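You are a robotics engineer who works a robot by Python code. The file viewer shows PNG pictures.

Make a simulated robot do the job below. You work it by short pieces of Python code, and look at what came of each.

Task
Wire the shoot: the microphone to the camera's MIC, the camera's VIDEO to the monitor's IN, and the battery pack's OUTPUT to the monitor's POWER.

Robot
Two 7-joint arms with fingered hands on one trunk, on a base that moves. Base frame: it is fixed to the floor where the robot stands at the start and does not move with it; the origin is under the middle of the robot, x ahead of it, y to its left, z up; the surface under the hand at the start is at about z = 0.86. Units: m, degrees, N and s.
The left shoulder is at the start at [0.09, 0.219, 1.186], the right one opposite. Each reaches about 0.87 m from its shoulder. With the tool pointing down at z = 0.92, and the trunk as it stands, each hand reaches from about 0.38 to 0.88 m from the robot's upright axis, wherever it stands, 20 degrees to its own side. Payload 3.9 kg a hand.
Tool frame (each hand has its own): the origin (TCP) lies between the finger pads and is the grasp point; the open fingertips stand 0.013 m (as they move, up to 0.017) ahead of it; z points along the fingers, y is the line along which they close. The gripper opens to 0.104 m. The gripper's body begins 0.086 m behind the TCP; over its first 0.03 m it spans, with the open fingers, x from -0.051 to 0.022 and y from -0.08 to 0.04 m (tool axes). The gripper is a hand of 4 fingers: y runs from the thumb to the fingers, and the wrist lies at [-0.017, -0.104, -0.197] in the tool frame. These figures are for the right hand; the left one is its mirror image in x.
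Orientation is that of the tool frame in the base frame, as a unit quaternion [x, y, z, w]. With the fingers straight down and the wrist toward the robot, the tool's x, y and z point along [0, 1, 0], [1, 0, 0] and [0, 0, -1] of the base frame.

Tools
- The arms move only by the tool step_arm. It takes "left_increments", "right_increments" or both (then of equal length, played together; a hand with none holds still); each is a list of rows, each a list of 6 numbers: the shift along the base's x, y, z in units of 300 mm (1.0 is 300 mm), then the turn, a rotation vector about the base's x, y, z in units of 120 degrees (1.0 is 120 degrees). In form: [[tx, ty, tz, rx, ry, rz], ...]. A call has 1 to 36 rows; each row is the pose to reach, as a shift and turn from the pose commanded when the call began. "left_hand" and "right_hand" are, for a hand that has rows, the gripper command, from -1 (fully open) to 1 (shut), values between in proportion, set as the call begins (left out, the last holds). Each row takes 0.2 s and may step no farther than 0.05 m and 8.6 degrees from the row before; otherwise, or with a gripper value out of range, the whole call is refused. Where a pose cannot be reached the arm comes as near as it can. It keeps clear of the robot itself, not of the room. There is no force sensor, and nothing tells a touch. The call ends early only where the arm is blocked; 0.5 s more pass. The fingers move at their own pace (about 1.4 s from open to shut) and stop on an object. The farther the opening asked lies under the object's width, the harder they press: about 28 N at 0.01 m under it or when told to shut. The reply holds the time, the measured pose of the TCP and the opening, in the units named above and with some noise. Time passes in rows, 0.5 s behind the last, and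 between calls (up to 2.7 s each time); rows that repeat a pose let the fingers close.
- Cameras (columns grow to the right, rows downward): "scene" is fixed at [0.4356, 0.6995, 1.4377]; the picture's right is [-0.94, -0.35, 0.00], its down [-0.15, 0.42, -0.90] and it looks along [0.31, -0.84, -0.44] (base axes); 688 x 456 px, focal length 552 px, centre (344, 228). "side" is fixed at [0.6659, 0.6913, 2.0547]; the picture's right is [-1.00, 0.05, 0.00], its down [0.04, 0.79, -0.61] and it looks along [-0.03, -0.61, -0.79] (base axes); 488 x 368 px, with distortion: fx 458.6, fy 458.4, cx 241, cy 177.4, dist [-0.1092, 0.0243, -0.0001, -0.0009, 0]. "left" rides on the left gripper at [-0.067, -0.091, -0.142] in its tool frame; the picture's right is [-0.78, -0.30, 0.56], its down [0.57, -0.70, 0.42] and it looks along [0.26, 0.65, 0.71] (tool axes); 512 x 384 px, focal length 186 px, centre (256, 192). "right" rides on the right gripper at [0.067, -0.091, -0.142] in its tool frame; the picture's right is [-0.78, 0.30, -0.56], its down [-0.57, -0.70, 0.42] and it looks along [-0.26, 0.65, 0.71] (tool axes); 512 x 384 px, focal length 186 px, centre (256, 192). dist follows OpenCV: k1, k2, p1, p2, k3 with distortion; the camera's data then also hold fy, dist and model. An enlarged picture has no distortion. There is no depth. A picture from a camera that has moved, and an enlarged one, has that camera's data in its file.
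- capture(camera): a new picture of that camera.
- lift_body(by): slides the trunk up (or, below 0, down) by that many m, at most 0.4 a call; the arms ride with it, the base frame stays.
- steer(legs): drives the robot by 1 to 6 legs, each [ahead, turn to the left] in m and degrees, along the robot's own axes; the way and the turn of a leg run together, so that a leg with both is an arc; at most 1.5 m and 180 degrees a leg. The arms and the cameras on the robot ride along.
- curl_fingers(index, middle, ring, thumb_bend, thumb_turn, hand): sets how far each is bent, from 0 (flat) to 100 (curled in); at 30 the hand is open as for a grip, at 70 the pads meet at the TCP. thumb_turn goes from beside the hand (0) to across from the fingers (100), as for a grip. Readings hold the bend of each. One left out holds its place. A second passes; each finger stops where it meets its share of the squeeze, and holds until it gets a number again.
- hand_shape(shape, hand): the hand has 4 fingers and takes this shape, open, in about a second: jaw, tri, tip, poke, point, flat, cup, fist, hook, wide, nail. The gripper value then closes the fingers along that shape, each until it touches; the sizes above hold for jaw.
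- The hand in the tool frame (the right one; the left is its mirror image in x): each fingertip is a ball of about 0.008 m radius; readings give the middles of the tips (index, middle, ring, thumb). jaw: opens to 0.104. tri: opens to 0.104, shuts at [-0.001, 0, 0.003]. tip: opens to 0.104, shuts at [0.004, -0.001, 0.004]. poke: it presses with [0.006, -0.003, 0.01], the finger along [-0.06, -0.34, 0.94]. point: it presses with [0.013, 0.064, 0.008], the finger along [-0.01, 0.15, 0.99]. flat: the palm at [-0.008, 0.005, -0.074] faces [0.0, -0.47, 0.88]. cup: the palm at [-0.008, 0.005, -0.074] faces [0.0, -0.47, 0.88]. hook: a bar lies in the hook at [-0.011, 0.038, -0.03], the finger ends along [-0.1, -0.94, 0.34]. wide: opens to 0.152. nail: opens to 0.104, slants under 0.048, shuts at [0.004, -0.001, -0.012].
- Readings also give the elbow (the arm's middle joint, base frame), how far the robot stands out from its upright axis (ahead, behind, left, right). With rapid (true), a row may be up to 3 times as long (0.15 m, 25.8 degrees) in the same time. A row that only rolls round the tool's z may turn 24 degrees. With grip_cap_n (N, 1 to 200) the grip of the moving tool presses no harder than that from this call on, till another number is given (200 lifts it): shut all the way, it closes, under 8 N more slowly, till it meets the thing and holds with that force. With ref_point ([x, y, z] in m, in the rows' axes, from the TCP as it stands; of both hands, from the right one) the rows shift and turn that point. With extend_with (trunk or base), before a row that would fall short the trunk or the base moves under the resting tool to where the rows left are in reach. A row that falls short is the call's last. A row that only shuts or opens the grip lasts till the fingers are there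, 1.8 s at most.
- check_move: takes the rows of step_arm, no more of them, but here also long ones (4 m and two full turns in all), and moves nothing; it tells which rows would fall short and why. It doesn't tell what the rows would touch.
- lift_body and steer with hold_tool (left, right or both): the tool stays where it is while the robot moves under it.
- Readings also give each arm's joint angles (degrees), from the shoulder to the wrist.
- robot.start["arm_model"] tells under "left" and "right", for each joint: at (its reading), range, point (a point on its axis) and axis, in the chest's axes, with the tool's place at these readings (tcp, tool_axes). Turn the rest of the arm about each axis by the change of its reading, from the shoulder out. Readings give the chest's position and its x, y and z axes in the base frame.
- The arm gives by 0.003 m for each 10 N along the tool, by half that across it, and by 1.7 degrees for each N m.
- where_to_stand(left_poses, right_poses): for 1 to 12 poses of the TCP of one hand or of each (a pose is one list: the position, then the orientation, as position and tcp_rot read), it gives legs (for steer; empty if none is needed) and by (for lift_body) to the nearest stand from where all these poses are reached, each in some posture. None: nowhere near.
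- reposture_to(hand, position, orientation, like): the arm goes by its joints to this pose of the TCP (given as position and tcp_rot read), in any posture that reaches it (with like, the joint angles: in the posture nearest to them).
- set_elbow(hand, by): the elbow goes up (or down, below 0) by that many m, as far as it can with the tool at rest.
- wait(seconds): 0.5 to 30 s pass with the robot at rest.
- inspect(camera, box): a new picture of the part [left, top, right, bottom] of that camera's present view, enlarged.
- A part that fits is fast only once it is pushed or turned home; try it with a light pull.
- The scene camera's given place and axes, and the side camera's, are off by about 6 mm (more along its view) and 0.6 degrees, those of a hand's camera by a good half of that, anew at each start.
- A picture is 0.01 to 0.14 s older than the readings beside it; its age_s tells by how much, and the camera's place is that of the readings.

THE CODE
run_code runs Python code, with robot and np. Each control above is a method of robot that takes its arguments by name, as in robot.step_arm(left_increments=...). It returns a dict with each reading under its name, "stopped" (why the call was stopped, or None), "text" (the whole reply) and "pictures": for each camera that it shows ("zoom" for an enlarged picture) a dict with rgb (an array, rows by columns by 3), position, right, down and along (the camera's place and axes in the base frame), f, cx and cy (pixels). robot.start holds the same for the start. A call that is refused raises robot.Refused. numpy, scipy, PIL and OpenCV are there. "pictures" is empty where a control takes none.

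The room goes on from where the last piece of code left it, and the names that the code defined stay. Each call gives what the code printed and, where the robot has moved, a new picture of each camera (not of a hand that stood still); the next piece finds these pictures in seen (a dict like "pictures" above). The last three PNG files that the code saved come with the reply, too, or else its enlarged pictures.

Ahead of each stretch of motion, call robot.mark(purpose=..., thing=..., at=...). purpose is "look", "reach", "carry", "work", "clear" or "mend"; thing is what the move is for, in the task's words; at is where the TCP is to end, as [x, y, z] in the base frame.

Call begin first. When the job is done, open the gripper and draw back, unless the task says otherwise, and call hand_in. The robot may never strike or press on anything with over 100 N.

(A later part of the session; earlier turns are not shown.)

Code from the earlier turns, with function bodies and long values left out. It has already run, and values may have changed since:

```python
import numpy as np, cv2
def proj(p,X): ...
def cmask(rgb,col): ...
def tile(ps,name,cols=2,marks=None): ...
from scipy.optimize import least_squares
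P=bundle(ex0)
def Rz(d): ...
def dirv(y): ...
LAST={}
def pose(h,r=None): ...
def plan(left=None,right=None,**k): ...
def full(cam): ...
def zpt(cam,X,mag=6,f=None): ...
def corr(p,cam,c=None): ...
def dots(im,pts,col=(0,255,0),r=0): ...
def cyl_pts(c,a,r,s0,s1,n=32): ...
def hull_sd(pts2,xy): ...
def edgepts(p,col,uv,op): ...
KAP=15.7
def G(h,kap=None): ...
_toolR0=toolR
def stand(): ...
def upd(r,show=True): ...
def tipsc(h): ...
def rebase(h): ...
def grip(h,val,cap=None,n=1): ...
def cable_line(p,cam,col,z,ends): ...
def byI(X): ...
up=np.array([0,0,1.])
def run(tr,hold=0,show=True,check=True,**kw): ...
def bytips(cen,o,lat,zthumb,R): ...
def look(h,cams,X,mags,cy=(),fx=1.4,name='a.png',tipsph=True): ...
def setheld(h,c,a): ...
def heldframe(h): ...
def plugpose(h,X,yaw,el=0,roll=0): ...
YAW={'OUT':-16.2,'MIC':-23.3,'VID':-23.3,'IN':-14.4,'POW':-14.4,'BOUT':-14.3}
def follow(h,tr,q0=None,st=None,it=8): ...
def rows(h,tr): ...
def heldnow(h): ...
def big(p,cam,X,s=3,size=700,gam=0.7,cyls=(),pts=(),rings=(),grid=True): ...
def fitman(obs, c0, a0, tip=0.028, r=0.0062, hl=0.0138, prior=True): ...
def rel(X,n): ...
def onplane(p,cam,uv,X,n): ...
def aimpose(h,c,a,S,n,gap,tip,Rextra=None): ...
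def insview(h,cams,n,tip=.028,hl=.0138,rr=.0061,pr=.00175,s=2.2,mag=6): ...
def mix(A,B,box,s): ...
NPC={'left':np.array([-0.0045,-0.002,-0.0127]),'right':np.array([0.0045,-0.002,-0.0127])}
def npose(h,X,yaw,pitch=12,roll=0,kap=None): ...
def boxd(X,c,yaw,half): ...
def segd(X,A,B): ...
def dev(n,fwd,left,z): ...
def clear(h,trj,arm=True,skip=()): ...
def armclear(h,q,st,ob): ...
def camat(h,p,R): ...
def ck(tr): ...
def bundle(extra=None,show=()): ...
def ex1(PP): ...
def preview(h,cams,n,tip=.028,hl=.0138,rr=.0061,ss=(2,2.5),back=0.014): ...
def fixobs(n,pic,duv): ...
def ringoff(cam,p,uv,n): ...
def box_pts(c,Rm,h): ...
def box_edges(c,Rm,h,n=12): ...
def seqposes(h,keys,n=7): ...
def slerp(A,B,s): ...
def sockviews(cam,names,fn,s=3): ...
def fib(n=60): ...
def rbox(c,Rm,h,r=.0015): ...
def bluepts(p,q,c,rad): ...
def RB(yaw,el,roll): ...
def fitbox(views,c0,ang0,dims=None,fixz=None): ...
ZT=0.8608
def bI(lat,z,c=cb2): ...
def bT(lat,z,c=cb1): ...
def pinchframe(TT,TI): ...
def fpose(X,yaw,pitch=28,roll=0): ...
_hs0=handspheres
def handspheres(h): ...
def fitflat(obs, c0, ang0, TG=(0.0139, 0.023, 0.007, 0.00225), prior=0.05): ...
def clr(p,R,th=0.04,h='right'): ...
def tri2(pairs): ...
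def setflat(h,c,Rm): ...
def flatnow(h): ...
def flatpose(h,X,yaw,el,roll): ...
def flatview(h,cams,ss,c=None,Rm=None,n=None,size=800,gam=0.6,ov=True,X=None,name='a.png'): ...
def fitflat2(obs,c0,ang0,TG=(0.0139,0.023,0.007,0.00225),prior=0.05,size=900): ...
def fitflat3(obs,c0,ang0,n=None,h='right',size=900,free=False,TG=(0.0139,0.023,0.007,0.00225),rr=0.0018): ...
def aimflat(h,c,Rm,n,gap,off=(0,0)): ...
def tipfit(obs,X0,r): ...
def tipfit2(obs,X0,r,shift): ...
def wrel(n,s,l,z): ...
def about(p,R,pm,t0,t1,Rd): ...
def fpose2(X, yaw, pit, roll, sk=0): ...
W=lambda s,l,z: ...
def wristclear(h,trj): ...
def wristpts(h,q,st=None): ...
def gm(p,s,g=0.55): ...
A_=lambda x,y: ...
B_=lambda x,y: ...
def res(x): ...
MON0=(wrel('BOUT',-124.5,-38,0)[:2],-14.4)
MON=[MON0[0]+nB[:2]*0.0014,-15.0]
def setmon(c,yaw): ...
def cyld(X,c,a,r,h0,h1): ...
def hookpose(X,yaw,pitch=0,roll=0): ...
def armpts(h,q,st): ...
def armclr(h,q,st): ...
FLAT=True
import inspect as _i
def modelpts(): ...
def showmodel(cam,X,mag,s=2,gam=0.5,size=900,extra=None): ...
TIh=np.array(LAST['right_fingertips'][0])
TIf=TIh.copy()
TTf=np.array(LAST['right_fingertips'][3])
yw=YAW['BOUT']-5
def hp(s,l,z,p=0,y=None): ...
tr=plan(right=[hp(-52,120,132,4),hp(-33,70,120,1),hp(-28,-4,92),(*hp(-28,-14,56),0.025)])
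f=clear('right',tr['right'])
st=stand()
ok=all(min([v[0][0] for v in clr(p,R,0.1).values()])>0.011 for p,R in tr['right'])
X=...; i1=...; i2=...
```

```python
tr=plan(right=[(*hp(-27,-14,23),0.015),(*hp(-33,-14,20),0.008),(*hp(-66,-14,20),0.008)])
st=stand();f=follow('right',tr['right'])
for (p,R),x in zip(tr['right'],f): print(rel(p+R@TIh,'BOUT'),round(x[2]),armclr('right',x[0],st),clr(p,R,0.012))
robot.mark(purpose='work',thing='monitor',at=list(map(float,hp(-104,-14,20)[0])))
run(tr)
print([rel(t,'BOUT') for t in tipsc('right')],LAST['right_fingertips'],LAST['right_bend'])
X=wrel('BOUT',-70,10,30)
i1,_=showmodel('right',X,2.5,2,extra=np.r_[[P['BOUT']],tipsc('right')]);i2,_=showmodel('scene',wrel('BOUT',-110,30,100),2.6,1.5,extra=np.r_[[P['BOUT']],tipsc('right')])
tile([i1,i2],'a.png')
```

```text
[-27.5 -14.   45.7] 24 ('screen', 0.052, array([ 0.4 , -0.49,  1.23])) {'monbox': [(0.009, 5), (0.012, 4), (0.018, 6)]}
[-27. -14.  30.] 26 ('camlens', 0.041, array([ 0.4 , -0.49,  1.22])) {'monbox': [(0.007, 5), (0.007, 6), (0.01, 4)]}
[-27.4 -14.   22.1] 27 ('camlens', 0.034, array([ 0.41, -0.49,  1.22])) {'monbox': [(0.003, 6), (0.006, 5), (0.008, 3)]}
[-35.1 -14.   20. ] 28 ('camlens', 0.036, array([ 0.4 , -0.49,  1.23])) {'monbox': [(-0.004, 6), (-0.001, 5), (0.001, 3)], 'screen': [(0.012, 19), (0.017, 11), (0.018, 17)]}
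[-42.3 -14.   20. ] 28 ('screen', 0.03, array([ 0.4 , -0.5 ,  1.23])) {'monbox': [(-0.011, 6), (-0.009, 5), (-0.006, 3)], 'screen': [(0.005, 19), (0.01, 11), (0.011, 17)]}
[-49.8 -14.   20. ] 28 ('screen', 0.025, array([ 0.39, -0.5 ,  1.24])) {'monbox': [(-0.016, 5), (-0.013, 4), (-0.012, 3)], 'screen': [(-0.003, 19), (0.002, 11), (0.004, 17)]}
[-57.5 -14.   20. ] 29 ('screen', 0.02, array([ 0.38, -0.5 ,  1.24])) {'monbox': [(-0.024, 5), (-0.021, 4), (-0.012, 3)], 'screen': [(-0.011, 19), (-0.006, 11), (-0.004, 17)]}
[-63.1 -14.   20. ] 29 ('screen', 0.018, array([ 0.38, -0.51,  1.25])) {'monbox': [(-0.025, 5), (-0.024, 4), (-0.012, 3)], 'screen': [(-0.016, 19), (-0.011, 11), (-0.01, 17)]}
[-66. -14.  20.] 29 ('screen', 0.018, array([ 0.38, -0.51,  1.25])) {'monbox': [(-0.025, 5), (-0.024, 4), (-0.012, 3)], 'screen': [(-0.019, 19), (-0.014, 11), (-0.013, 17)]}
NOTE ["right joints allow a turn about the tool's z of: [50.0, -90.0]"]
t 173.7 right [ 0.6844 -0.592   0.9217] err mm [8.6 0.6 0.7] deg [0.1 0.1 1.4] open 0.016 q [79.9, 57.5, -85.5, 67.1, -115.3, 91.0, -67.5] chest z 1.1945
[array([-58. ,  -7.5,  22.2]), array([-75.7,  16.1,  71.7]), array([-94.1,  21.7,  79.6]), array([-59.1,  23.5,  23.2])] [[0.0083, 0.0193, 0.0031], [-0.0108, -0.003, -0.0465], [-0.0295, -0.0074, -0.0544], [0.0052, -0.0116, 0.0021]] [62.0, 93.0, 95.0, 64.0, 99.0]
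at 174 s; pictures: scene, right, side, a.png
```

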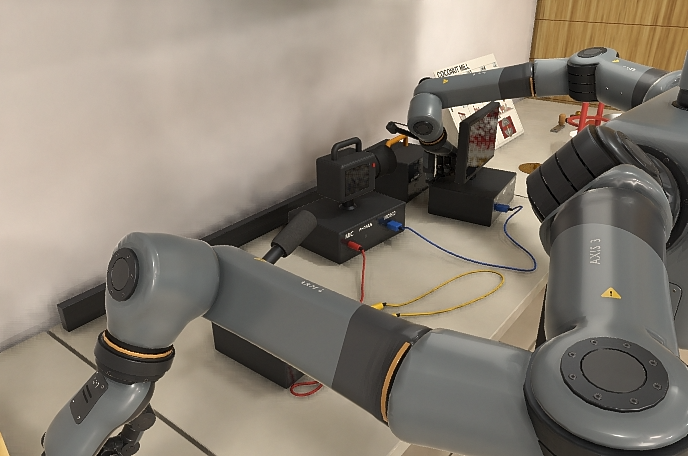

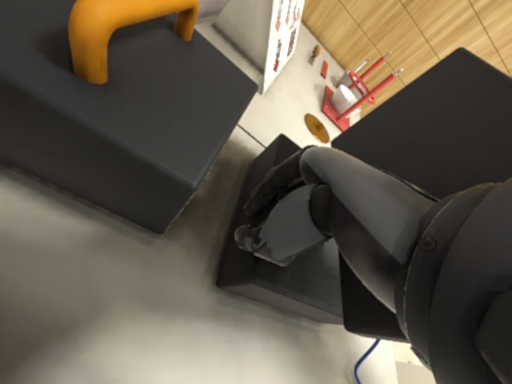

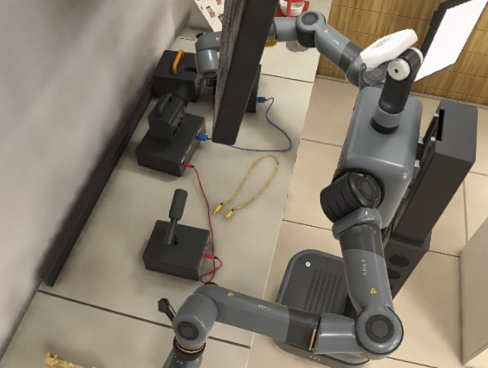

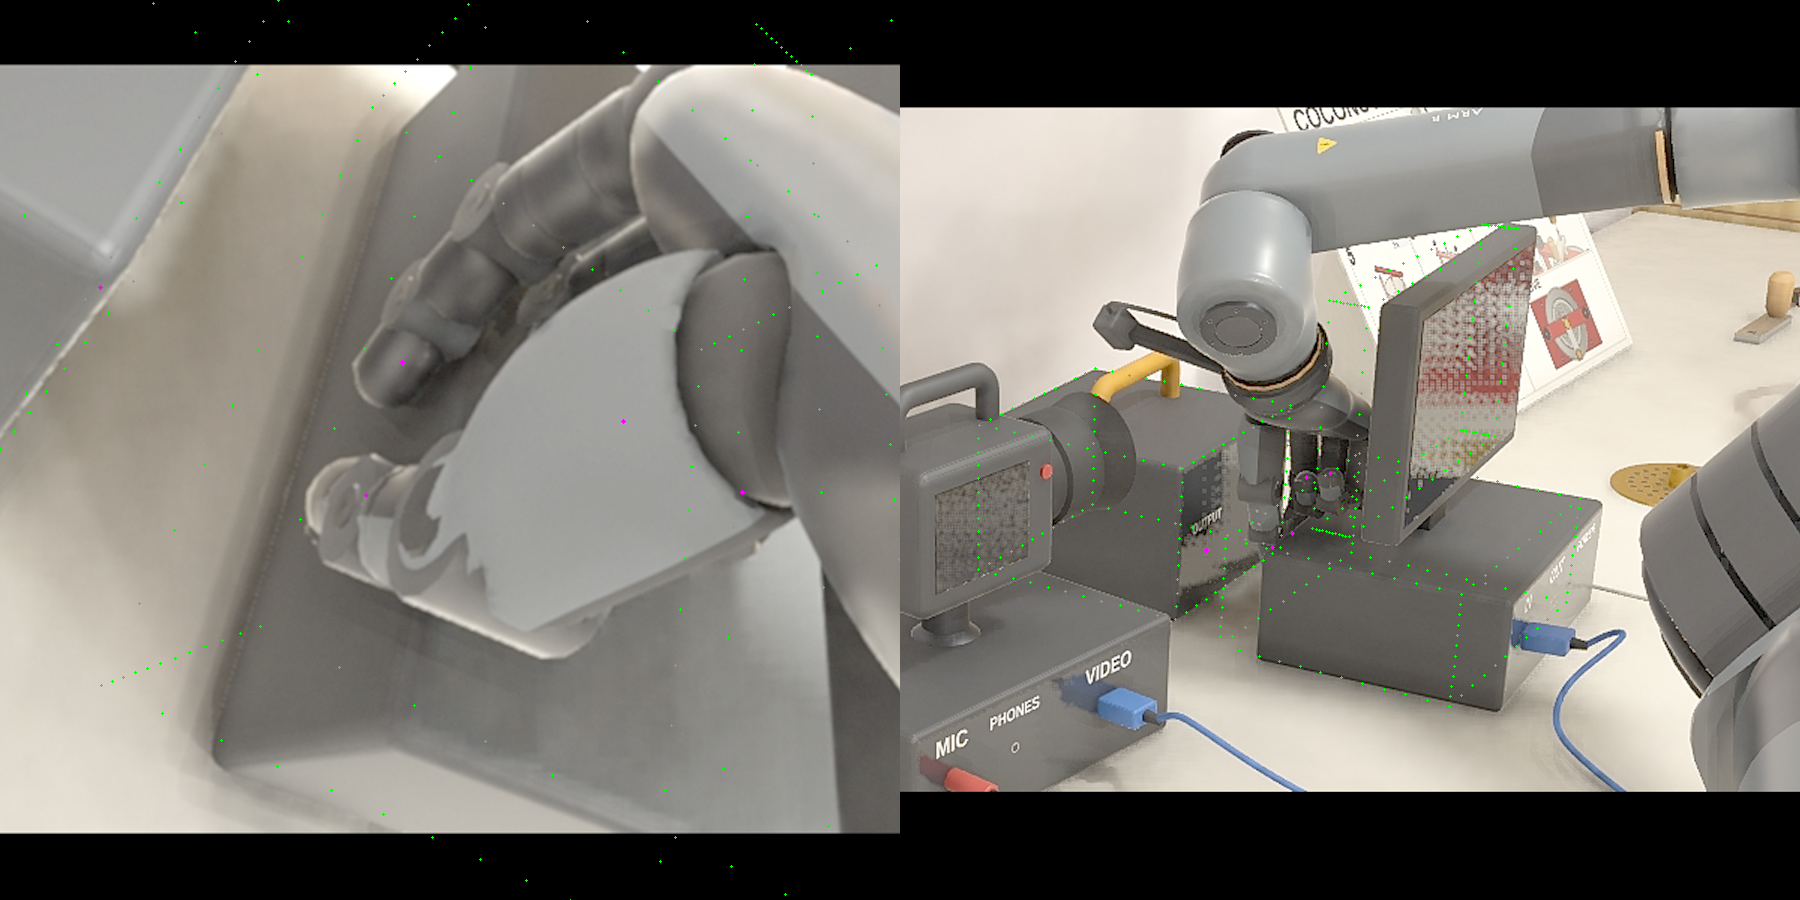

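```python
MC={'bbl':(.079,.097,ZT),'bfl':(-.079,.097,ZT),'tfl':(-.079,.097,.934),'tfr':(-.079,-.097,.934),'tbl':(.079,.097,.934),'tbr':(.079,-.097,.934),'bfr':(-.079,-.097,ZT),'bbr':(.079,-.097,ZT),'sfl':(-.012,.114,1.101),'sfr':(-.012,-.108,1.101),'sbl':(.012,.114,1.101)}
def monpt(k,c=None,yaw=None):
    c=MON[0] if c is None else c;yaw=MON[1] if yaw is None else yaw
    v=np.array(MC[k]) if isinstance(k,str) else np.array(k);return np.r_[c,0]+Rz(yaw)@v
def fitmon(obs):
    Q=[(corr(p,cam),{k:np.array(f(*v)) for k,v in d.items()}) for (cam,p,f),d in obs]
    def res(x): return np.concatenate([(proj(q,monpt(k,MON[0]+x[:2]*1e-3,MON[1]+x[2]))-uv)/(q['f']/((monpt(k)-q['position'])@q['along'])/1000) for q,d in Q for k,uv in d.items()])
    s=least_squares(res,[.01,.01,.01]);c=MON[0]+s.x[:2]*1e-3;y=MON[1]+s.x[2]
    print('mon',c,round(y,1),'from orig (s,l)',rel(np.r_[c,0],'BOUT')[:2]-rel(np.r_[MON0[0],0],'BOUT')[:2],round(y-MON0[1],1),'res',s.fun.round(1));return c,y
v2=_
c,y=fitmon([(v2,{'bbl':(358,660),'bfl':(597,712),'tfl':(611,601),'tfr':(702,499),'sfl':(518,312),'sfr':(636,228)})])
setmon(c,y)
print({k:rel(monpt(k),'BOUT') for k in MC})
st=stand();p,R=pose('right');print(armclr('right',np.array(LAST['right_joint angles']),st),clr(p,R,0.03))
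i2,v2=showmodel('scene',wrel('BOUT',-110,30,100),2.6,1.5,extra=np.r_[[P['BOUT']],tipsc('right')])
i1,v1=showmodel('side',wrel('BOUT',-110,30,100),2.6,1.5)
tile([i1,i2],'a.png')
```

```text
mon [ 0.5951 -0.6219] -10.4 from orig (s,l) [-19.4  -0.4] 4.0 res [-1.7 -1.6  0.9 -0.   0.5 -0.5  0.2  0.   0.2  1.  -0.1  1.7]
{'bbl': array([-71.7,  63.8, -36.5]), 'bfl': array([-229.3,   53. ,  -36.5]), 'tfl': array([-229.3,   53. ,   36.7]), 'tfr': array([-216. , -140.6,   36.7]), 'tbl': array([-71.7,  63.8,  36.7]), 'tbr': array([ -58.4, -129.7,   36.7]), 'bfr': array([-216. , -140.6,  -36.5]), 'bbr': array([ -58.4, -129.7,  -36.5]), 'sfl': array([-163.7,   74.5,  203.7]), 'sfr': array([-148.4, -146.9,  203.7]), 'sbl': array([-139.7,   76.2,  203.7])}
('screen', 0.041, array([ 0.37, -0.51,  1.22])) {'monbox': [(-0.001, 6), (0.001, 3), (0.001, 5)], 'screen': [(0.018, 11), (0.018, 19), (0.021, 13)]}
at 174 s; pictures: a.png
```

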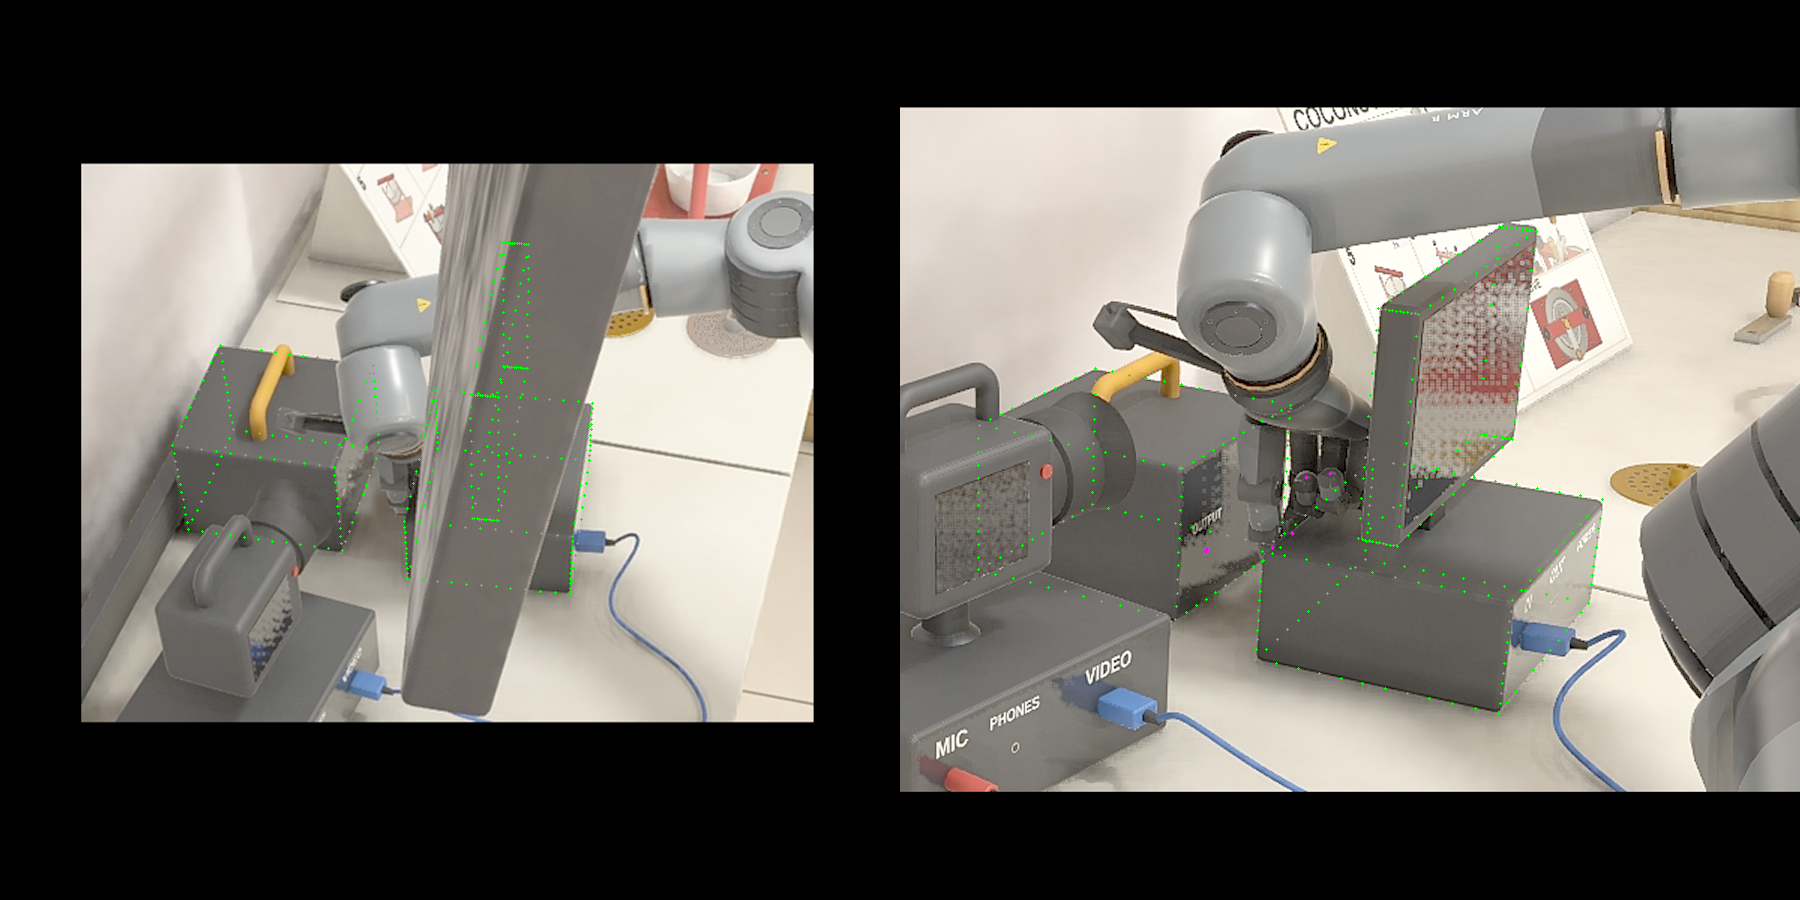

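```python
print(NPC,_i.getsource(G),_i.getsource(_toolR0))
MONnow=(MON[0].copy(),MON[1])
FLAT=False
nB=dirv(YAW['BOUT']);lB=np.cross(up,nB)
st=stand()
for d in (42,50,58,66):
    setmon(MON0[0]-nB[:2]*d*1e-3,MON0[1]+0.2*d)
    print('d',d,'gap at l=0 ~',round(-np.interp(0,[rel(monpt('bbr'),'BOUT')[1],rel(monpt('bbl'),'BOUT')[1]],[rel(monpt('bbr'),'BOUT')[0],rel(monpt('bbl'),'BOUT')[0]])))
    for pit in (8,12):
        for s in (-33.5,-18):
            p,R=npose('right',wrel('BOUT',s,0,0),YAW['BOUT'],pit)
            q=follow('right',[(p,R)],it=30)[0]
            print('   pit',pit,'s',s,{k:v[0] for k,v in clr(p,R,0.02).items()},armclr('right',q[0],st),round(q[2]))
setmon(*MONnow);FLAT=True
```

```text
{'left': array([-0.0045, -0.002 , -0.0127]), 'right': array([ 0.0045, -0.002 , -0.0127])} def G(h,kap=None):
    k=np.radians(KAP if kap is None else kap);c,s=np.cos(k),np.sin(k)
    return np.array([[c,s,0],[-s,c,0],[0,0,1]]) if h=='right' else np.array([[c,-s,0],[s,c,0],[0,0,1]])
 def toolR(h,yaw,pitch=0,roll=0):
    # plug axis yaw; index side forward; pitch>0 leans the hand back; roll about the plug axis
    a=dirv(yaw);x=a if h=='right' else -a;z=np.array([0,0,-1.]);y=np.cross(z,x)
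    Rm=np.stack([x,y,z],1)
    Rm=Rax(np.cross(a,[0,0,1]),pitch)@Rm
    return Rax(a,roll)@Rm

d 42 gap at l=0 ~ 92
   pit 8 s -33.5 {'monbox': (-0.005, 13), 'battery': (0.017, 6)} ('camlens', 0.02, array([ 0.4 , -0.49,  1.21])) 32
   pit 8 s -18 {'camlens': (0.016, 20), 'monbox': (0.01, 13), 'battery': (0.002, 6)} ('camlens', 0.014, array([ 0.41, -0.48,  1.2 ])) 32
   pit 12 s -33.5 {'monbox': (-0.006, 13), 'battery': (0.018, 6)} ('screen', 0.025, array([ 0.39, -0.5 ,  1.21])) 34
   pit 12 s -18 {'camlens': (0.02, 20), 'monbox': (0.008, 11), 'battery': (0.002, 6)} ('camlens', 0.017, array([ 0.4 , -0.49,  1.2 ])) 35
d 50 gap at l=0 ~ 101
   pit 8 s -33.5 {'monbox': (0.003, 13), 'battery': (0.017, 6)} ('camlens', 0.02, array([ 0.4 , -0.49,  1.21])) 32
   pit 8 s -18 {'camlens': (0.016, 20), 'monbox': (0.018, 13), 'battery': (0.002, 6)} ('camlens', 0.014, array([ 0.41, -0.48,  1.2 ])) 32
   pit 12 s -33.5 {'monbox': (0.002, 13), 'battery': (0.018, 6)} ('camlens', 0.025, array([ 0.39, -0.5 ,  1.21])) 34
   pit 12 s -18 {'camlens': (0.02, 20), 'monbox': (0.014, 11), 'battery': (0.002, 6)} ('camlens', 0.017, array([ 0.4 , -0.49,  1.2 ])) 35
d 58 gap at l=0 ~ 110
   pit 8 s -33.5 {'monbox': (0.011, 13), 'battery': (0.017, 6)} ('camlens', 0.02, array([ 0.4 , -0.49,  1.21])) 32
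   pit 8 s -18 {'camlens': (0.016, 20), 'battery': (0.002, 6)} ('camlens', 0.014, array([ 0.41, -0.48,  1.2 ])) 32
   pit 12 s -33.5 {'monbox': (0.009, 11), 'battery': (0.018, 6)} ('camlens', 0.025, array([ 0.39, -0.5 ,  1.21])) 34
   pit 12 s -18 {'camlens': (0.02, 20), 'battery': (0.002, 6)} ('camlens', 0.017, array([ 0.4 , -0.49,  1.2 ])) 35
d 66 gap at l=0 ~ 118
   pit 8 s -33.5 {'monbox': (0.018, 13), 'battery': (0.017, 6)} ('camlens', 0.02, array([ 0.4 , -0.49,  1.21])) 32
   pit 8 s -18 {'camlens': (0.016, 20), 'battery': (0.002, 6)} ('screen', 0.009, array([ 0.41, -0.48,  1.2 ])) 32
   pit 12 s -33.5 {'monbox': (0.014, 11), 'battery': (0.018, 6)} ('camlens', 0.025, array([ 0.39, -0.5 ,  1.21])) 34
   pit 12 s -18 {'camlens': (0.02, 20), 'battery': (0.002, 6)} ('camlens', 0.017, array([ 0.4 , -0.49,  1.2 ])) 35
at 174 s; pictures: none, as the robot has not moved
```

```python
tr=plan(right=[(*hp(-115,-10,20),0.009)])
st=stand();f=follow('right',tr['right'])
for (p,R),x in zip(tr['right'],f):
    s=rel(p+R@TIh,'BOUT')[0];d=19.4+(-66-s)*0.91;setmon(MON0[0]-nB[:2]*d*1e-3,MON0[1]+0.2*d)
    print(s,round(x[2]),armclr('right',x[0],st),clr(p+nB*0.0085,R,0.015).get('screen'))
setmon(*MONnow)
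run(tr)
print([rel(t,'BOUT') for t in tipsc('right')],LAST['right_fingertips'],LAST['right_bend'])
setmon(MON0[0]-nB[:2]*64e-3,MON0[1]+12)
i1,v1=showmodel('side',wrel('BOUT',-140,30,60),2.6,1.5);i2,v2=showmodel('scene',wrel('BOUT',-150,30,100),2.6,1.5,extra=np.r_[[P['BOUT']],tipsc('right')])
tile([i1,i2],'a.png')
```

```text
-70.4 24 ('screen', 0.036, array([ 0.37, -0.52,  1.23])) None
-79.2 25 ('screen', 0.039, array([ 0.36, -0.52,  1.24])) None
-88.1 26 ('screen', 0.042, array([ 0.36, -0.52,  1.24])) None
-96.9 26 ('screen', 0.044, array([ 0.35, -0.52,  1.25])) None
-105.7 27 ('screen', 0.047, array([ 0.35, -0.52,  1.25])) None
-111.9 27 ('screen', 0.048, array([ 0.34, -0.53,  1.26])) None
-115.0 28 ('screen', 0.049, array([ 0.34, -0.53,  1.26])) None
NOTE ["right joints allow a turn about the tool's z of: [250.0, -90.0]"]
t 175.7 right [ 0.6385 -0.5756  0.9214] err mm [9.2 1.  0.4] deg [-0.1 -0.5  1.1] open 0.0151 q [78.9, 66.1, -85.8, 81.9, -114.9, 92.5, -61.0] chest z 1.1945
[array([-107.5,    0.2,   22.5]), array([-124.8,   20.5,   72.2]), array([-143.2,   26.2,   79.9]), array([-108.9,   30.5,   23.5])] [[0.0074, 0.0161, 0.0033], [-0.0108, -0.003, -0.0465], [-0.0295, -0.0074, -0.0544], [0.0039, -0.014, 0.0023]] [65.0, 93.0, 95.0, 67.0, 100.0]
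at 176 s; pictures: scene, right, side, a.png
```

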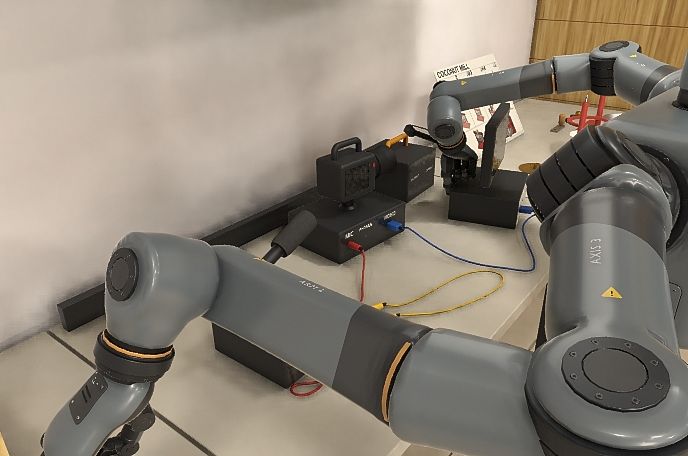

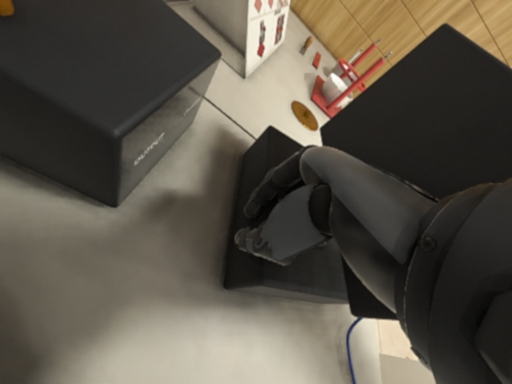

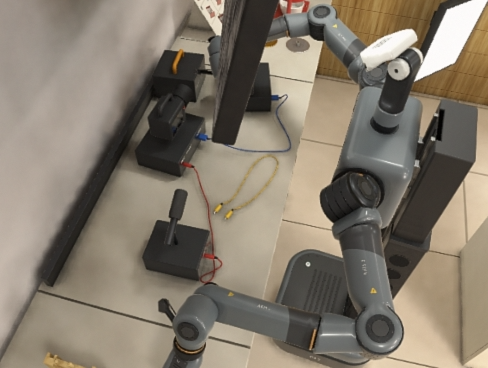

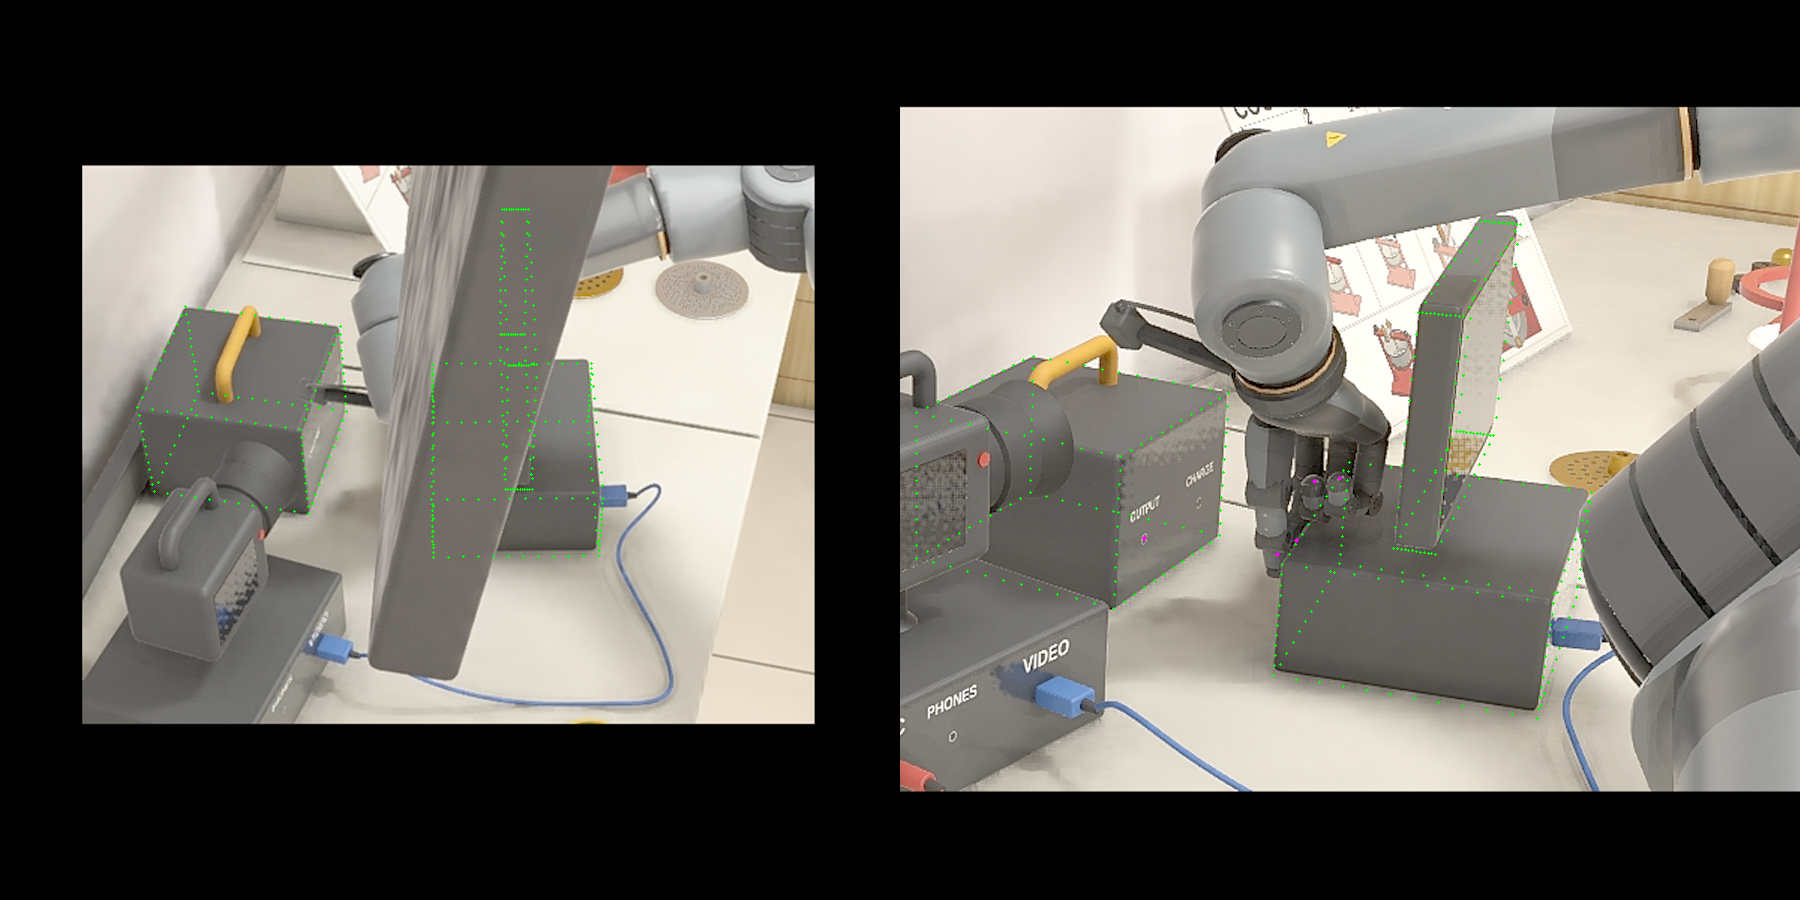

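```python
c,y=fitmon([(v2,{'bbl':(376,667),'bfl':(637,711),'tfl':(653,596),'tfr':(689,490),'sfl':(564,311),'sfr':(617,218)}),(v1,{'bfl':(596,550),'tfl':(598,491),'tfr':(588,359)})])
setmon(c,y)
ims=[];VB={}
for cam,s in (('right',4),('scene',5),('side',6)):
    full(cam);p=zpt(cam,P['BOUT'],6);im,f=big(p,cam,P['BOUT'],s,640,gam=0.5,rings=[(P['BOUT'],nB,.0055)]);ims.append(im);VB[cam]=(cam,p,f)
Y=np.array([0.668,-0.084,ZT+0.006]);VY=[]
for cam,s in (('scene',2),('side',2.5)):
    p=zpt(cam,Y,6);im,f=big(p,cam,Y,s,640,gam=0.9);ims.append(im);VY.append((cam,p))
tile(ims,'a.png',3)
```

```text
mon [ 0.5536 -0.6183] -2.1 from orig (s,l) [-60.5  -7.1] 12.3 res [-1.5  1.  -0.6 -0.3 -0.5  0.8 -0.1 -1.6 -0.9  0.6  0.4  1.8  0.1 -1.1
  2.4  0.7  0.5 -1.7]
at 176 s; pictures: a.png
```

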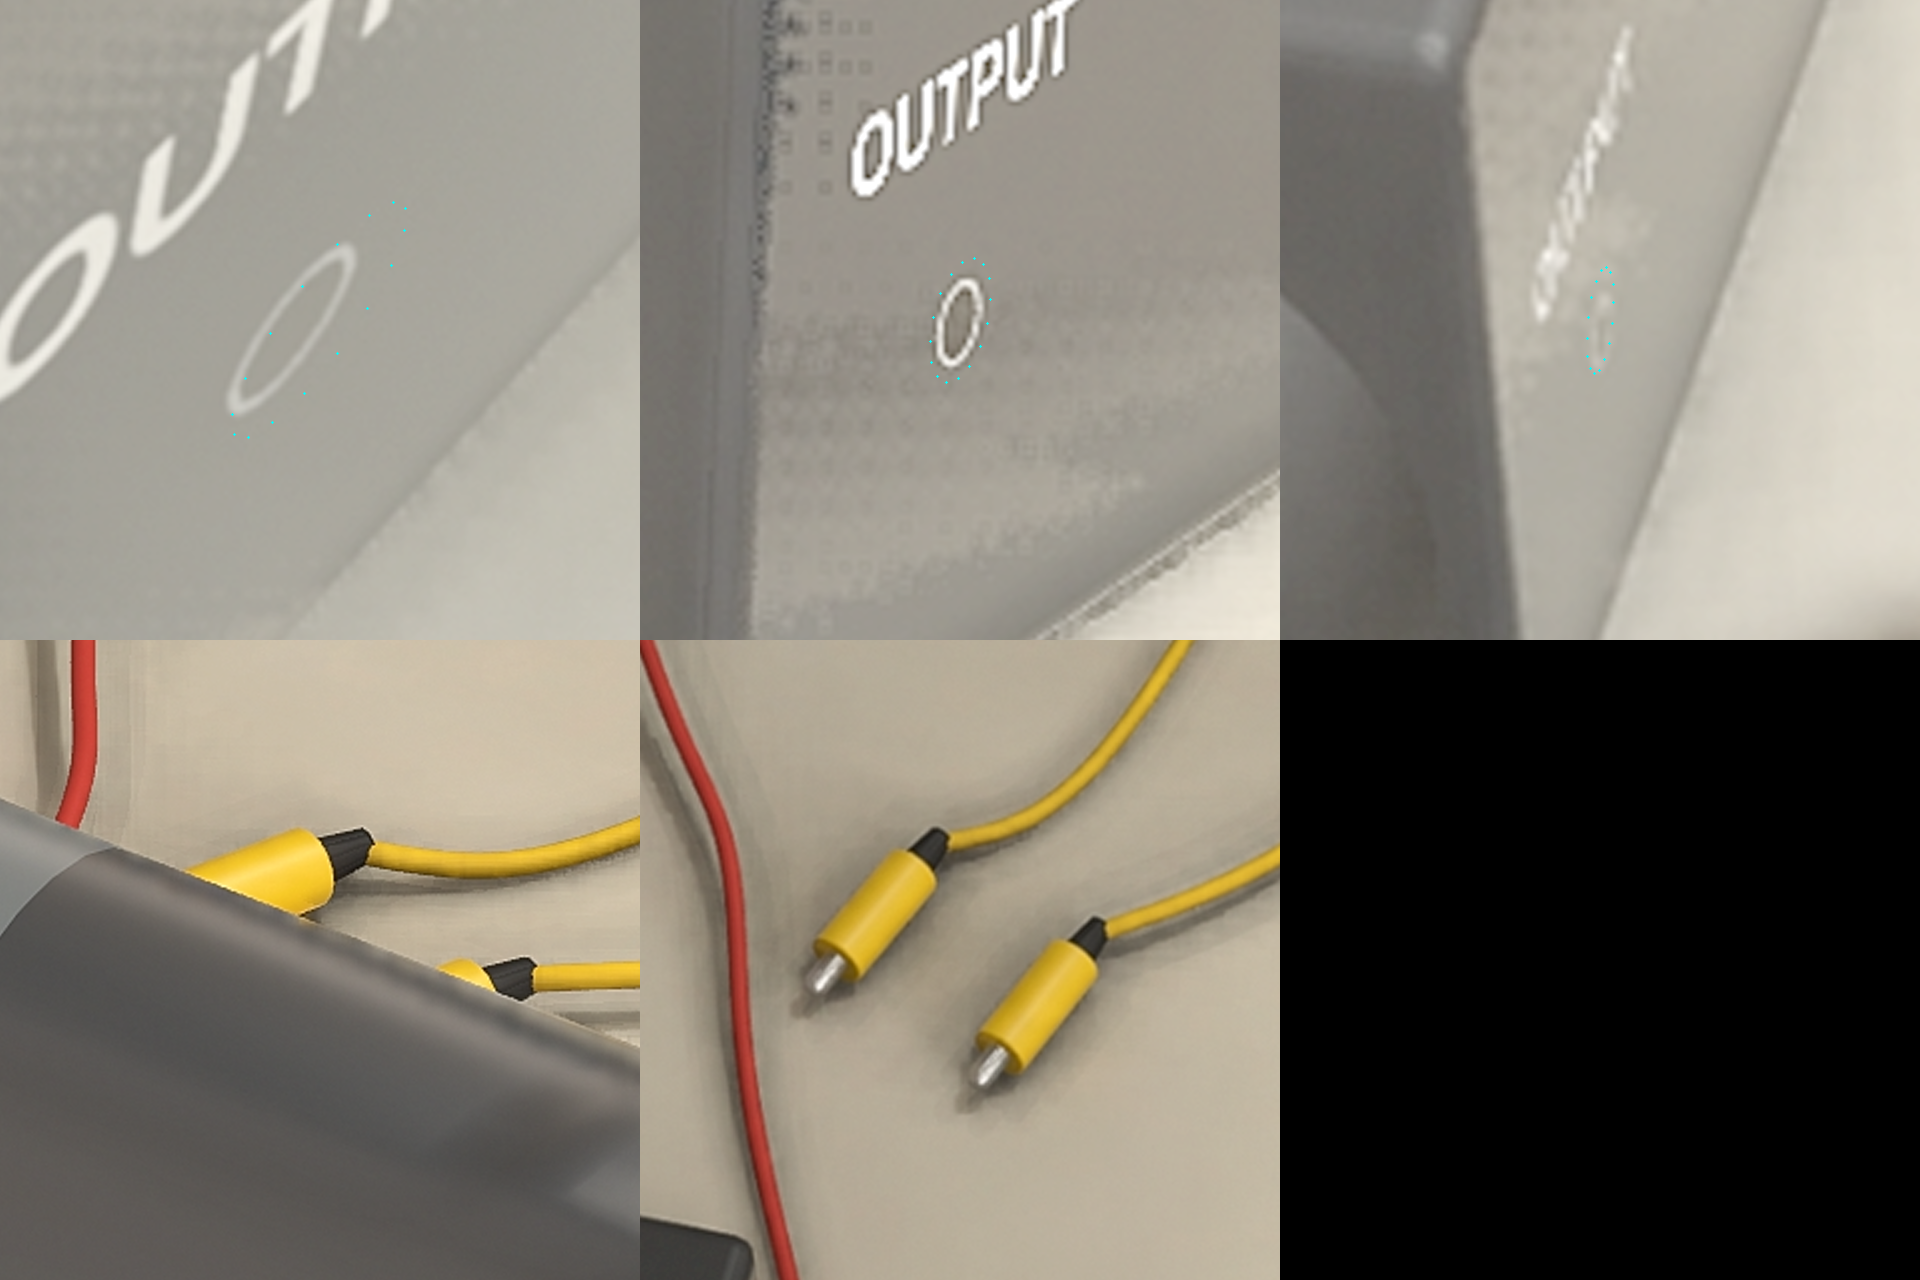

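```python
def fitlying(views,c0,yaw0,r=0.00615,hl=0.01375,col='yellow',free=False):
    V=[]
    for cam,p in views:
        q=corr(p,cam);V.append((q,edgepts(p,col,proj(q,c0),0)))
    def un(x): return np.r_[x[:2]*1e-3,ZT+r+(x[3]*1e-3 if free else 0)],dirv(x[2])
    def res(x):
        c,a=un(x);return np.concatenate([hull_sd(proj(q,cyl_pts(c,a,r,-hl,hl)),e)+0.5 for q,e in V])
    x=np.r_[c0[:2]*1e3,yaw0,[0.01] if free else []]
    for fs in (5,2,1): x=least_squares(res,x,loss='cauchy',f_scale=fs).x
    c,a=un(x);print(c,'yaw %.1f'%x[2],'med',np.round(np.median(np.abs(res(x))),2));return c,x[2]
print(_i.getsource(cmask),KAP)
try:
    y2,yw2=fitlying([VY[1]],np.array([0.651,-0.072,ZT+.006]),53)
    y1,yw1=fitlying([VY[1]],np.array([0.6844,-0.0963,ZT+.006]),53)
except Exception as e: print('ERR',e)
FLAT=True
pk=npose('right',np.r_[y2[:2],ZT+0.0085]-dirv(yw2)*0.004,yw2,12)
mid=npose('right',np.array([0.615,-0.30,1.03]),10,10)
tr=plan(right=[(*hp(-100,-8,23),0.012),(*hp(-93,0,72),0.03),hp(-108,95,112,3),mid,(pk[0]+[0,-0.01,0.075],pk[1])])
f=clear('right',tr['right']);st=stand()
for (p,R),x in zip(tr['right'],f): print(p.round(3),round(x[2]),x[0].round(0),armclr('right',x[0],st),{k:v[0] for k,v in clr(p,R,0.025).items()})
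print(ck(tr))
```

```text
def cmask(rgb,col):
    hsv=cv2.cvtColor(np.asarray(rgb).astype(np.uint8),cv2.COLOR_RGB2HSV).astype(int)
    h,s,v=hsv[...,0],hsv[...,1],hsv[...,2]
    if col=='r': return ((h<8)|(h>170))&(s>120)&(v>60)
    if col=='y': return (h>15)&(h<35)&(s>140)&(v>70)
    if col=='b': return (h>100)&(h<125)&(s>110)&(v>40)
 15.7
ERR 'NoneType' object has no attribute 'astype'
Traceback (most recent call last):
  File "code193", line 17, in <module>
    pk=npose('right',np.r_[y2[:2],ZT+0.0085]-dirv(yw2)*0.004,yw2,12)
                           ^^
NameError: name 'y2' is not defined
at 176 s; pictures: none, as the robot has not moved
```

```python
y2,yw2=fitlying([VY[1]],np.array([0.651,-0.072,ZT+.006]),53,col='y')
y1,yw1=fitlying([VY[1]],np.array([0.6844,-0.0963,ZT+.006]),53,col='y')
pk=npose('right',np.r_[y2[:2],ZT+0.0085]-dirv(yw2)*0.004,yw2,12)
mid=npose('right',np.array([0.615,-0.30,1.03]),10,10)
tr=plan(right=[(*hp(-100,-8,23),0.012),(*hp(-93,0,72),0.03),hp(-108,95,112,3),mid,(pk[0]+[0,-0.01,0.075],pk[1])])
f=clear('right',tr['right']);st=stand()
for (p,R),x in zip(tr['right'],f): print(p.round(3),round(x[2]),x[0].round(0),armclr('right',x[0],st),{k:v[0] for k,v in clr(p,R,0.025).items()})
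print(ck(tr))
```

```text
[ 0.6523 -0.072   0.8669] yaw 53.6 med 0.31
[ 0.6851 -0.0963  0.8669] yaw 52.6 med 0.36
{'camlens': (0.039, 2, 0), 'monbox': (-0.007, 1, 3), 'screen': (0.003, 1, 26), 'table': (0.049, 1, 5)} min joint margin 18
[ 0.636 -0.578  0.921] 23 [  81.   66.  -89.   81. -113.   92.  -60.] ('screen', 0.047, array([ 0.34, -0.53,  1.24])) {'monbox': (-0.007, 3), 'screen': (0.013, 11)}
[ 0.645 -0.578  0.925] 24 [  83.   64.  -92.   79. -111.   91.  -61.] ('screen', 0.054, array([ 0.35, -0.53,  1.24])) {'monbox': (0.002, 3), 'screen': (0.023, 11)}
[ 0.651 -0.575  0.956] 22 [  88.   65.  -94.   79. -109.   93.  -62.] ('screen', 0.08, array([ 0.35, -0.52,  1.26])) {'monbox': (0.019, 4)}
[ 0.655 -0.566  0.982] 21 [  92.   65.  -96.   80. -106.   94.  -62.] ('screen', 0.096, array([ 0.35, -0.52,  1.28])) {}
[ 0.659 -0.531  1.   ] 19 [  97.   64.  -98.   83. -103.   96.  -57.] ('screen', 0.122, array([ 0.36, -0.51,  1.29])) {}
[ 0.662 -0.487  1.011] 18 [ 101.   61. -101.   87.  -99.   97.  -51.] ('screen', 0.138, array([ 0.37, -0.5 ,  1.31])) {}
[ 0.659 -0.45   1.014] 19 [ 105.   60. -103.   92.  -97.   96.  -46.] ('screen', 0.151, array([ 0.37, -0.49,  1.32])) {}
[ 0.647 -0.413  1.015] 21 [ 108.   59. -105.   99.  -95.   94.  -41.] ('screen', 0.168, array([ 0.37, -0.48,  1.33])) {}
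[ 0.632 -0.375  1.016] 22 [ 112.   58. -106.  105.  -94.   93.  -36.] ('screen', 0.186, array([ 0.37, -0.48,  1.35])) {}
[ 0.618 -0.338  1.016] 23 [ 114.   56. -106.  111.  -92.   92.  -31.] ('screen', 0.203, array([ 0.38, -0.47,  1.36])) {}
[ 0.613 -0.301  1.017] 25 [ 117.   52. -106.  113.  -91.   90.  -27.] ('screen', 0.22, array([ 0.39, -0.45,  1.37])) {}
[ 0.613 -0.265  1.013] 27 [ 119.   48. -105.  114.  -91.   88.  -27.] ('screen', 0.234, array([ 0.41, -0.43,  1.37])) {}
[ 0.615 -0.229  1.005] 29 [ 119.   43. -104.  115.  -92.   85.  -28.] ('mic', 0.223, array([ 0.42, -0.41,  1.38])) {}
[ 0.619 -0.194  0.991] 30 [ 119.   37. -103.  114.  -94.   82.  -29.] ('mic', 0.201, array([ 0.44, -0.39,  1.37])) {}
[ 0.626 -0.158  0.974] 32 [ 119.   31. -103.  112.  -96.   79.  -30.] ('mic', 0.18, array([ 0.46, -0.36,  1.36])) {}
[ 0.635 -0.124  0.954] 36 [ 118.   25. -102.  108. -100.   76.  -33.] ('mic', 0.159, array([ 0.47, -0.34,  1.35])) {}
[ 0.644 -0.099  0.939] 39 [ 116.   21. -102.  105. -102.   74.  -35.] ('mic', 0.145, array([ 0.48, -0.32,  1.34])) {}
[ 0.649 -0.087  0.931] 41 [ 116.   19. -102.  103. -104.   73.  -36.] ('mic', 0.138, array([ 0.49, -0.32,  1.33])) {}
['every row is in reach']
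at 176 s; pictures: scene, side
```

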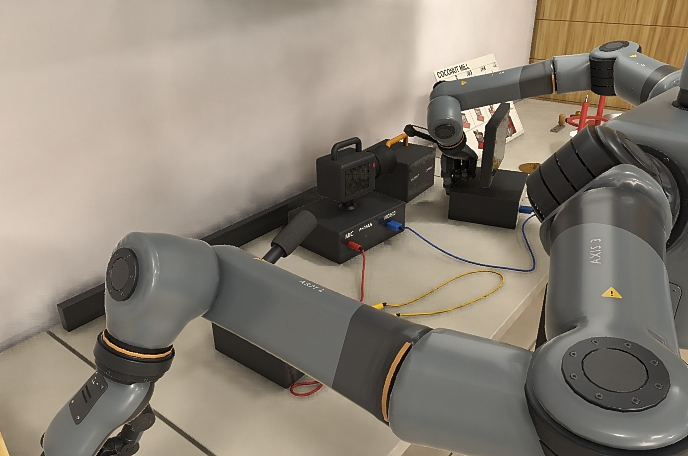

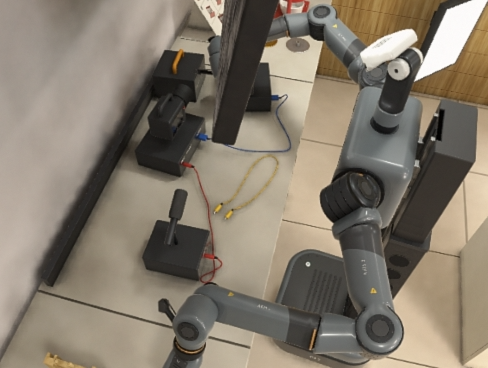

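```python
mid=npose('right',np.array([0.62,-0.30,0.975]),12,10)
tr=plan(right=[(*hp(-100,-8,23),0.012),(*hp(-92,0,70),0.03),hp(-100,95,100,3),mid])
f=clear('right',tr['right']);st=stand()
print([(armclr('right',x[0],st)[1],{k:v[0][0] for k,v in clr(p,R,0.025).items()}) for (p,R),x in zip(tr['right'],f)])
robot.mark(purpose='reach',thing='yellow cable plug',at=list(map(float,pk[0])))
run(tr)
r=robot.hand_shape(shape='nail',hand='right');upd(r,False);FLAT=False
print(r['right_elbow'],r['right_fingertips'],r['right_opening'])
```

```text
{'camlens': (0.039, 2, 0), 'monbox': (-0.007, 1, 3), 'screen': (0.003, 1, 26), 'table': (0.049, 1, 5)} min joint margin 19
[(0.047, {'monbox': -0.007, 'screen': 0.013}), (0.054, {'monbox': 0.002, 'screen': 0.023}), (0.08, {'monbox': 0.02}), (0.097, {}), (0.118, {}), (0.129, {}), (0.14, {}), (0.153, {}), (0.165, {}), (0.176, {}), (0.183, {}), (0.187, {})]
NOTE ["right joints allow a turn about the tool's z of: [230.0, -110.0]"]
t 178.7 right [ 0.6196 -0.3019  0.9606] err mm [ 2.  -0.7 -1. ] deg [-0.2 -0.1 -0.1] open 0.0189 q [87.9, 50.4, -84.2, 111.6, -111.6, 103.5, -28.6] chest z 1.1986
[0.4067, -0.4884, 1.2517] [[0.0112, 0.0586, 0.0027], [-0.0108, -0.003, -0.0465], [-0.0295, -0.0074, -0.0544], [0.0, -0.0595, 0.0014]] 0.099
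at 180 s; pictures: scene, right, side
```

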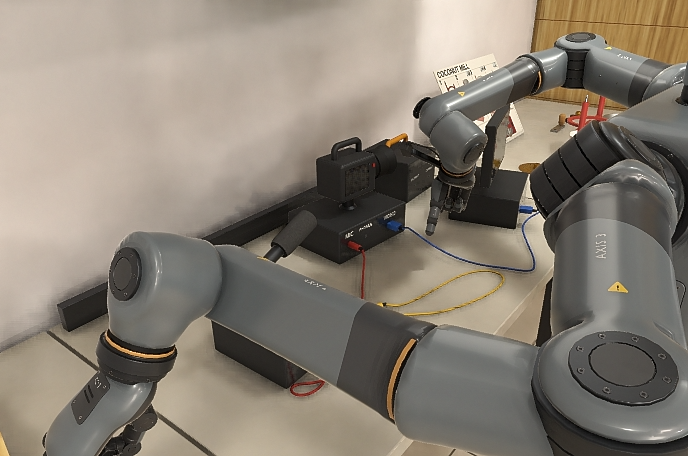

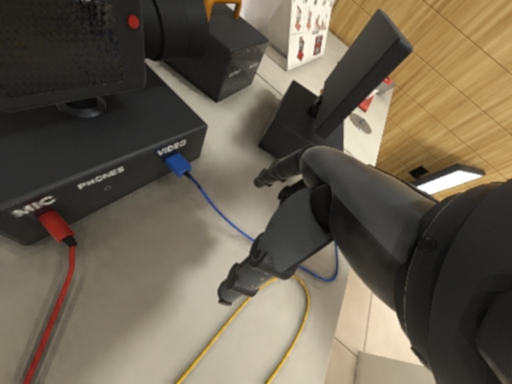

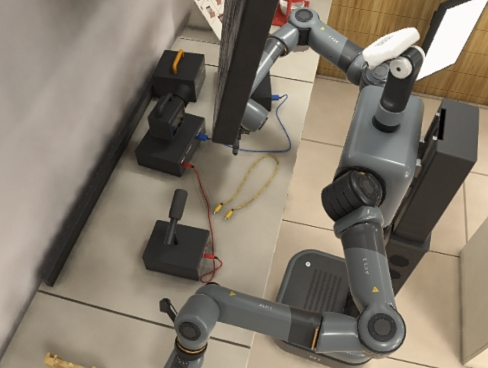

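```python
C,rad=handspheres('right')
def nailsph(op=0.005):
    C2=C.copy();C2[[3,4],1]+=op;C2[2,1]+=op*0.7;C2[[5,6],1]-=op;C2[7,1]-=op*0.6;return C2
for nm,(c,yw_),(o,yo) in (('y2',(y2,yw2),(y1,yw1)),('y1',(y1,yw1),(y2,yw2))):
    for roll in (0,8,-8):
        p,R=npose('right',np.r_[c[:2],ZT+0.0085]-dirv(yw_)*0.004,yw_,12,roll)
        Xs=p+nailsph()@R.T;d=segd(Xs,o-dirv(yo)*0.0137,o+dirv(yo)*0.0137)-0.00615-rad
        print(nm,roll,[(int(j),round(d[j]*1e3,1),round((Xs[j,2]-rad[j]-ZT)*1e3,1)) for j in np.argsort(d)[:3]],'low',np.round((Xs[:8,2]-rad[:8]-ZT)*1e3,1)[2:])
import glob
print(sorted(glob.glob('*.png'))[:80])
```

```text
y2 0 [(3, np.float64(-10.4), np.float64(1.6)), (2, np.float64(9.1), np.float64(18.9)), (4, np.float64(10.3), np.float64(0.6))] low [18.9  1.6  0.6  0.8  3.  29.9]
y2 8 [(3, np.float64(-13.2), np.float64(-3.8)), (2, np.float64(4.1), np.float64(11.5)), (12, np.float64(9.4), np.float64(9.8))] low [11.5 -3.8 -1.8  3.3  8.3 33.9]
y2 -8 [(3, np.float64(-5.0), np.float64(7.0)), (4, np.float64(10.6), np.float64(3.0)), (2, np.float64(14.5), np.float64(25.9))] low [25.9  7.   3.  -1.6 -2.5 25.2]
y1 0 [(6, np.float64(-9.1), np.float64(3.0)), (5, np.float64(9.2), np.float64(0.8)), (7, np.float64(18.8), np.float64(29.9))] low [18.9  1.6  0.6  0.8  3.  29.9]
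y1 8 [(6, np.float64(-3.6), np.float64(8.3)), (5, np.float64(9.8), np.float64(3.3)), (7, np.float64(24.1), np.float64(33.9))] low [11.5 -3.8 -1.8  3.3  8.3 33.9]
y1 -8 [(6, np.float64(-14.4), np.float64(-2.5)), (5, np.float64(9.1), np.float64(-1.6)), (7, np.float64(13.3), np.float64(25.2))] low [25.9  7.   3.  -1.6 -2.5 25.2]
['a.png', 'b.png', 'c.png', 'd.png', 'e.png', 'f.png', 'g.png', 'la.png', 'lb.png', 'r.png', 'ra.png', 'rb.png', 'rc.png', 'y.png']
at 180 s; pictures: none, as the robot has not moved
```

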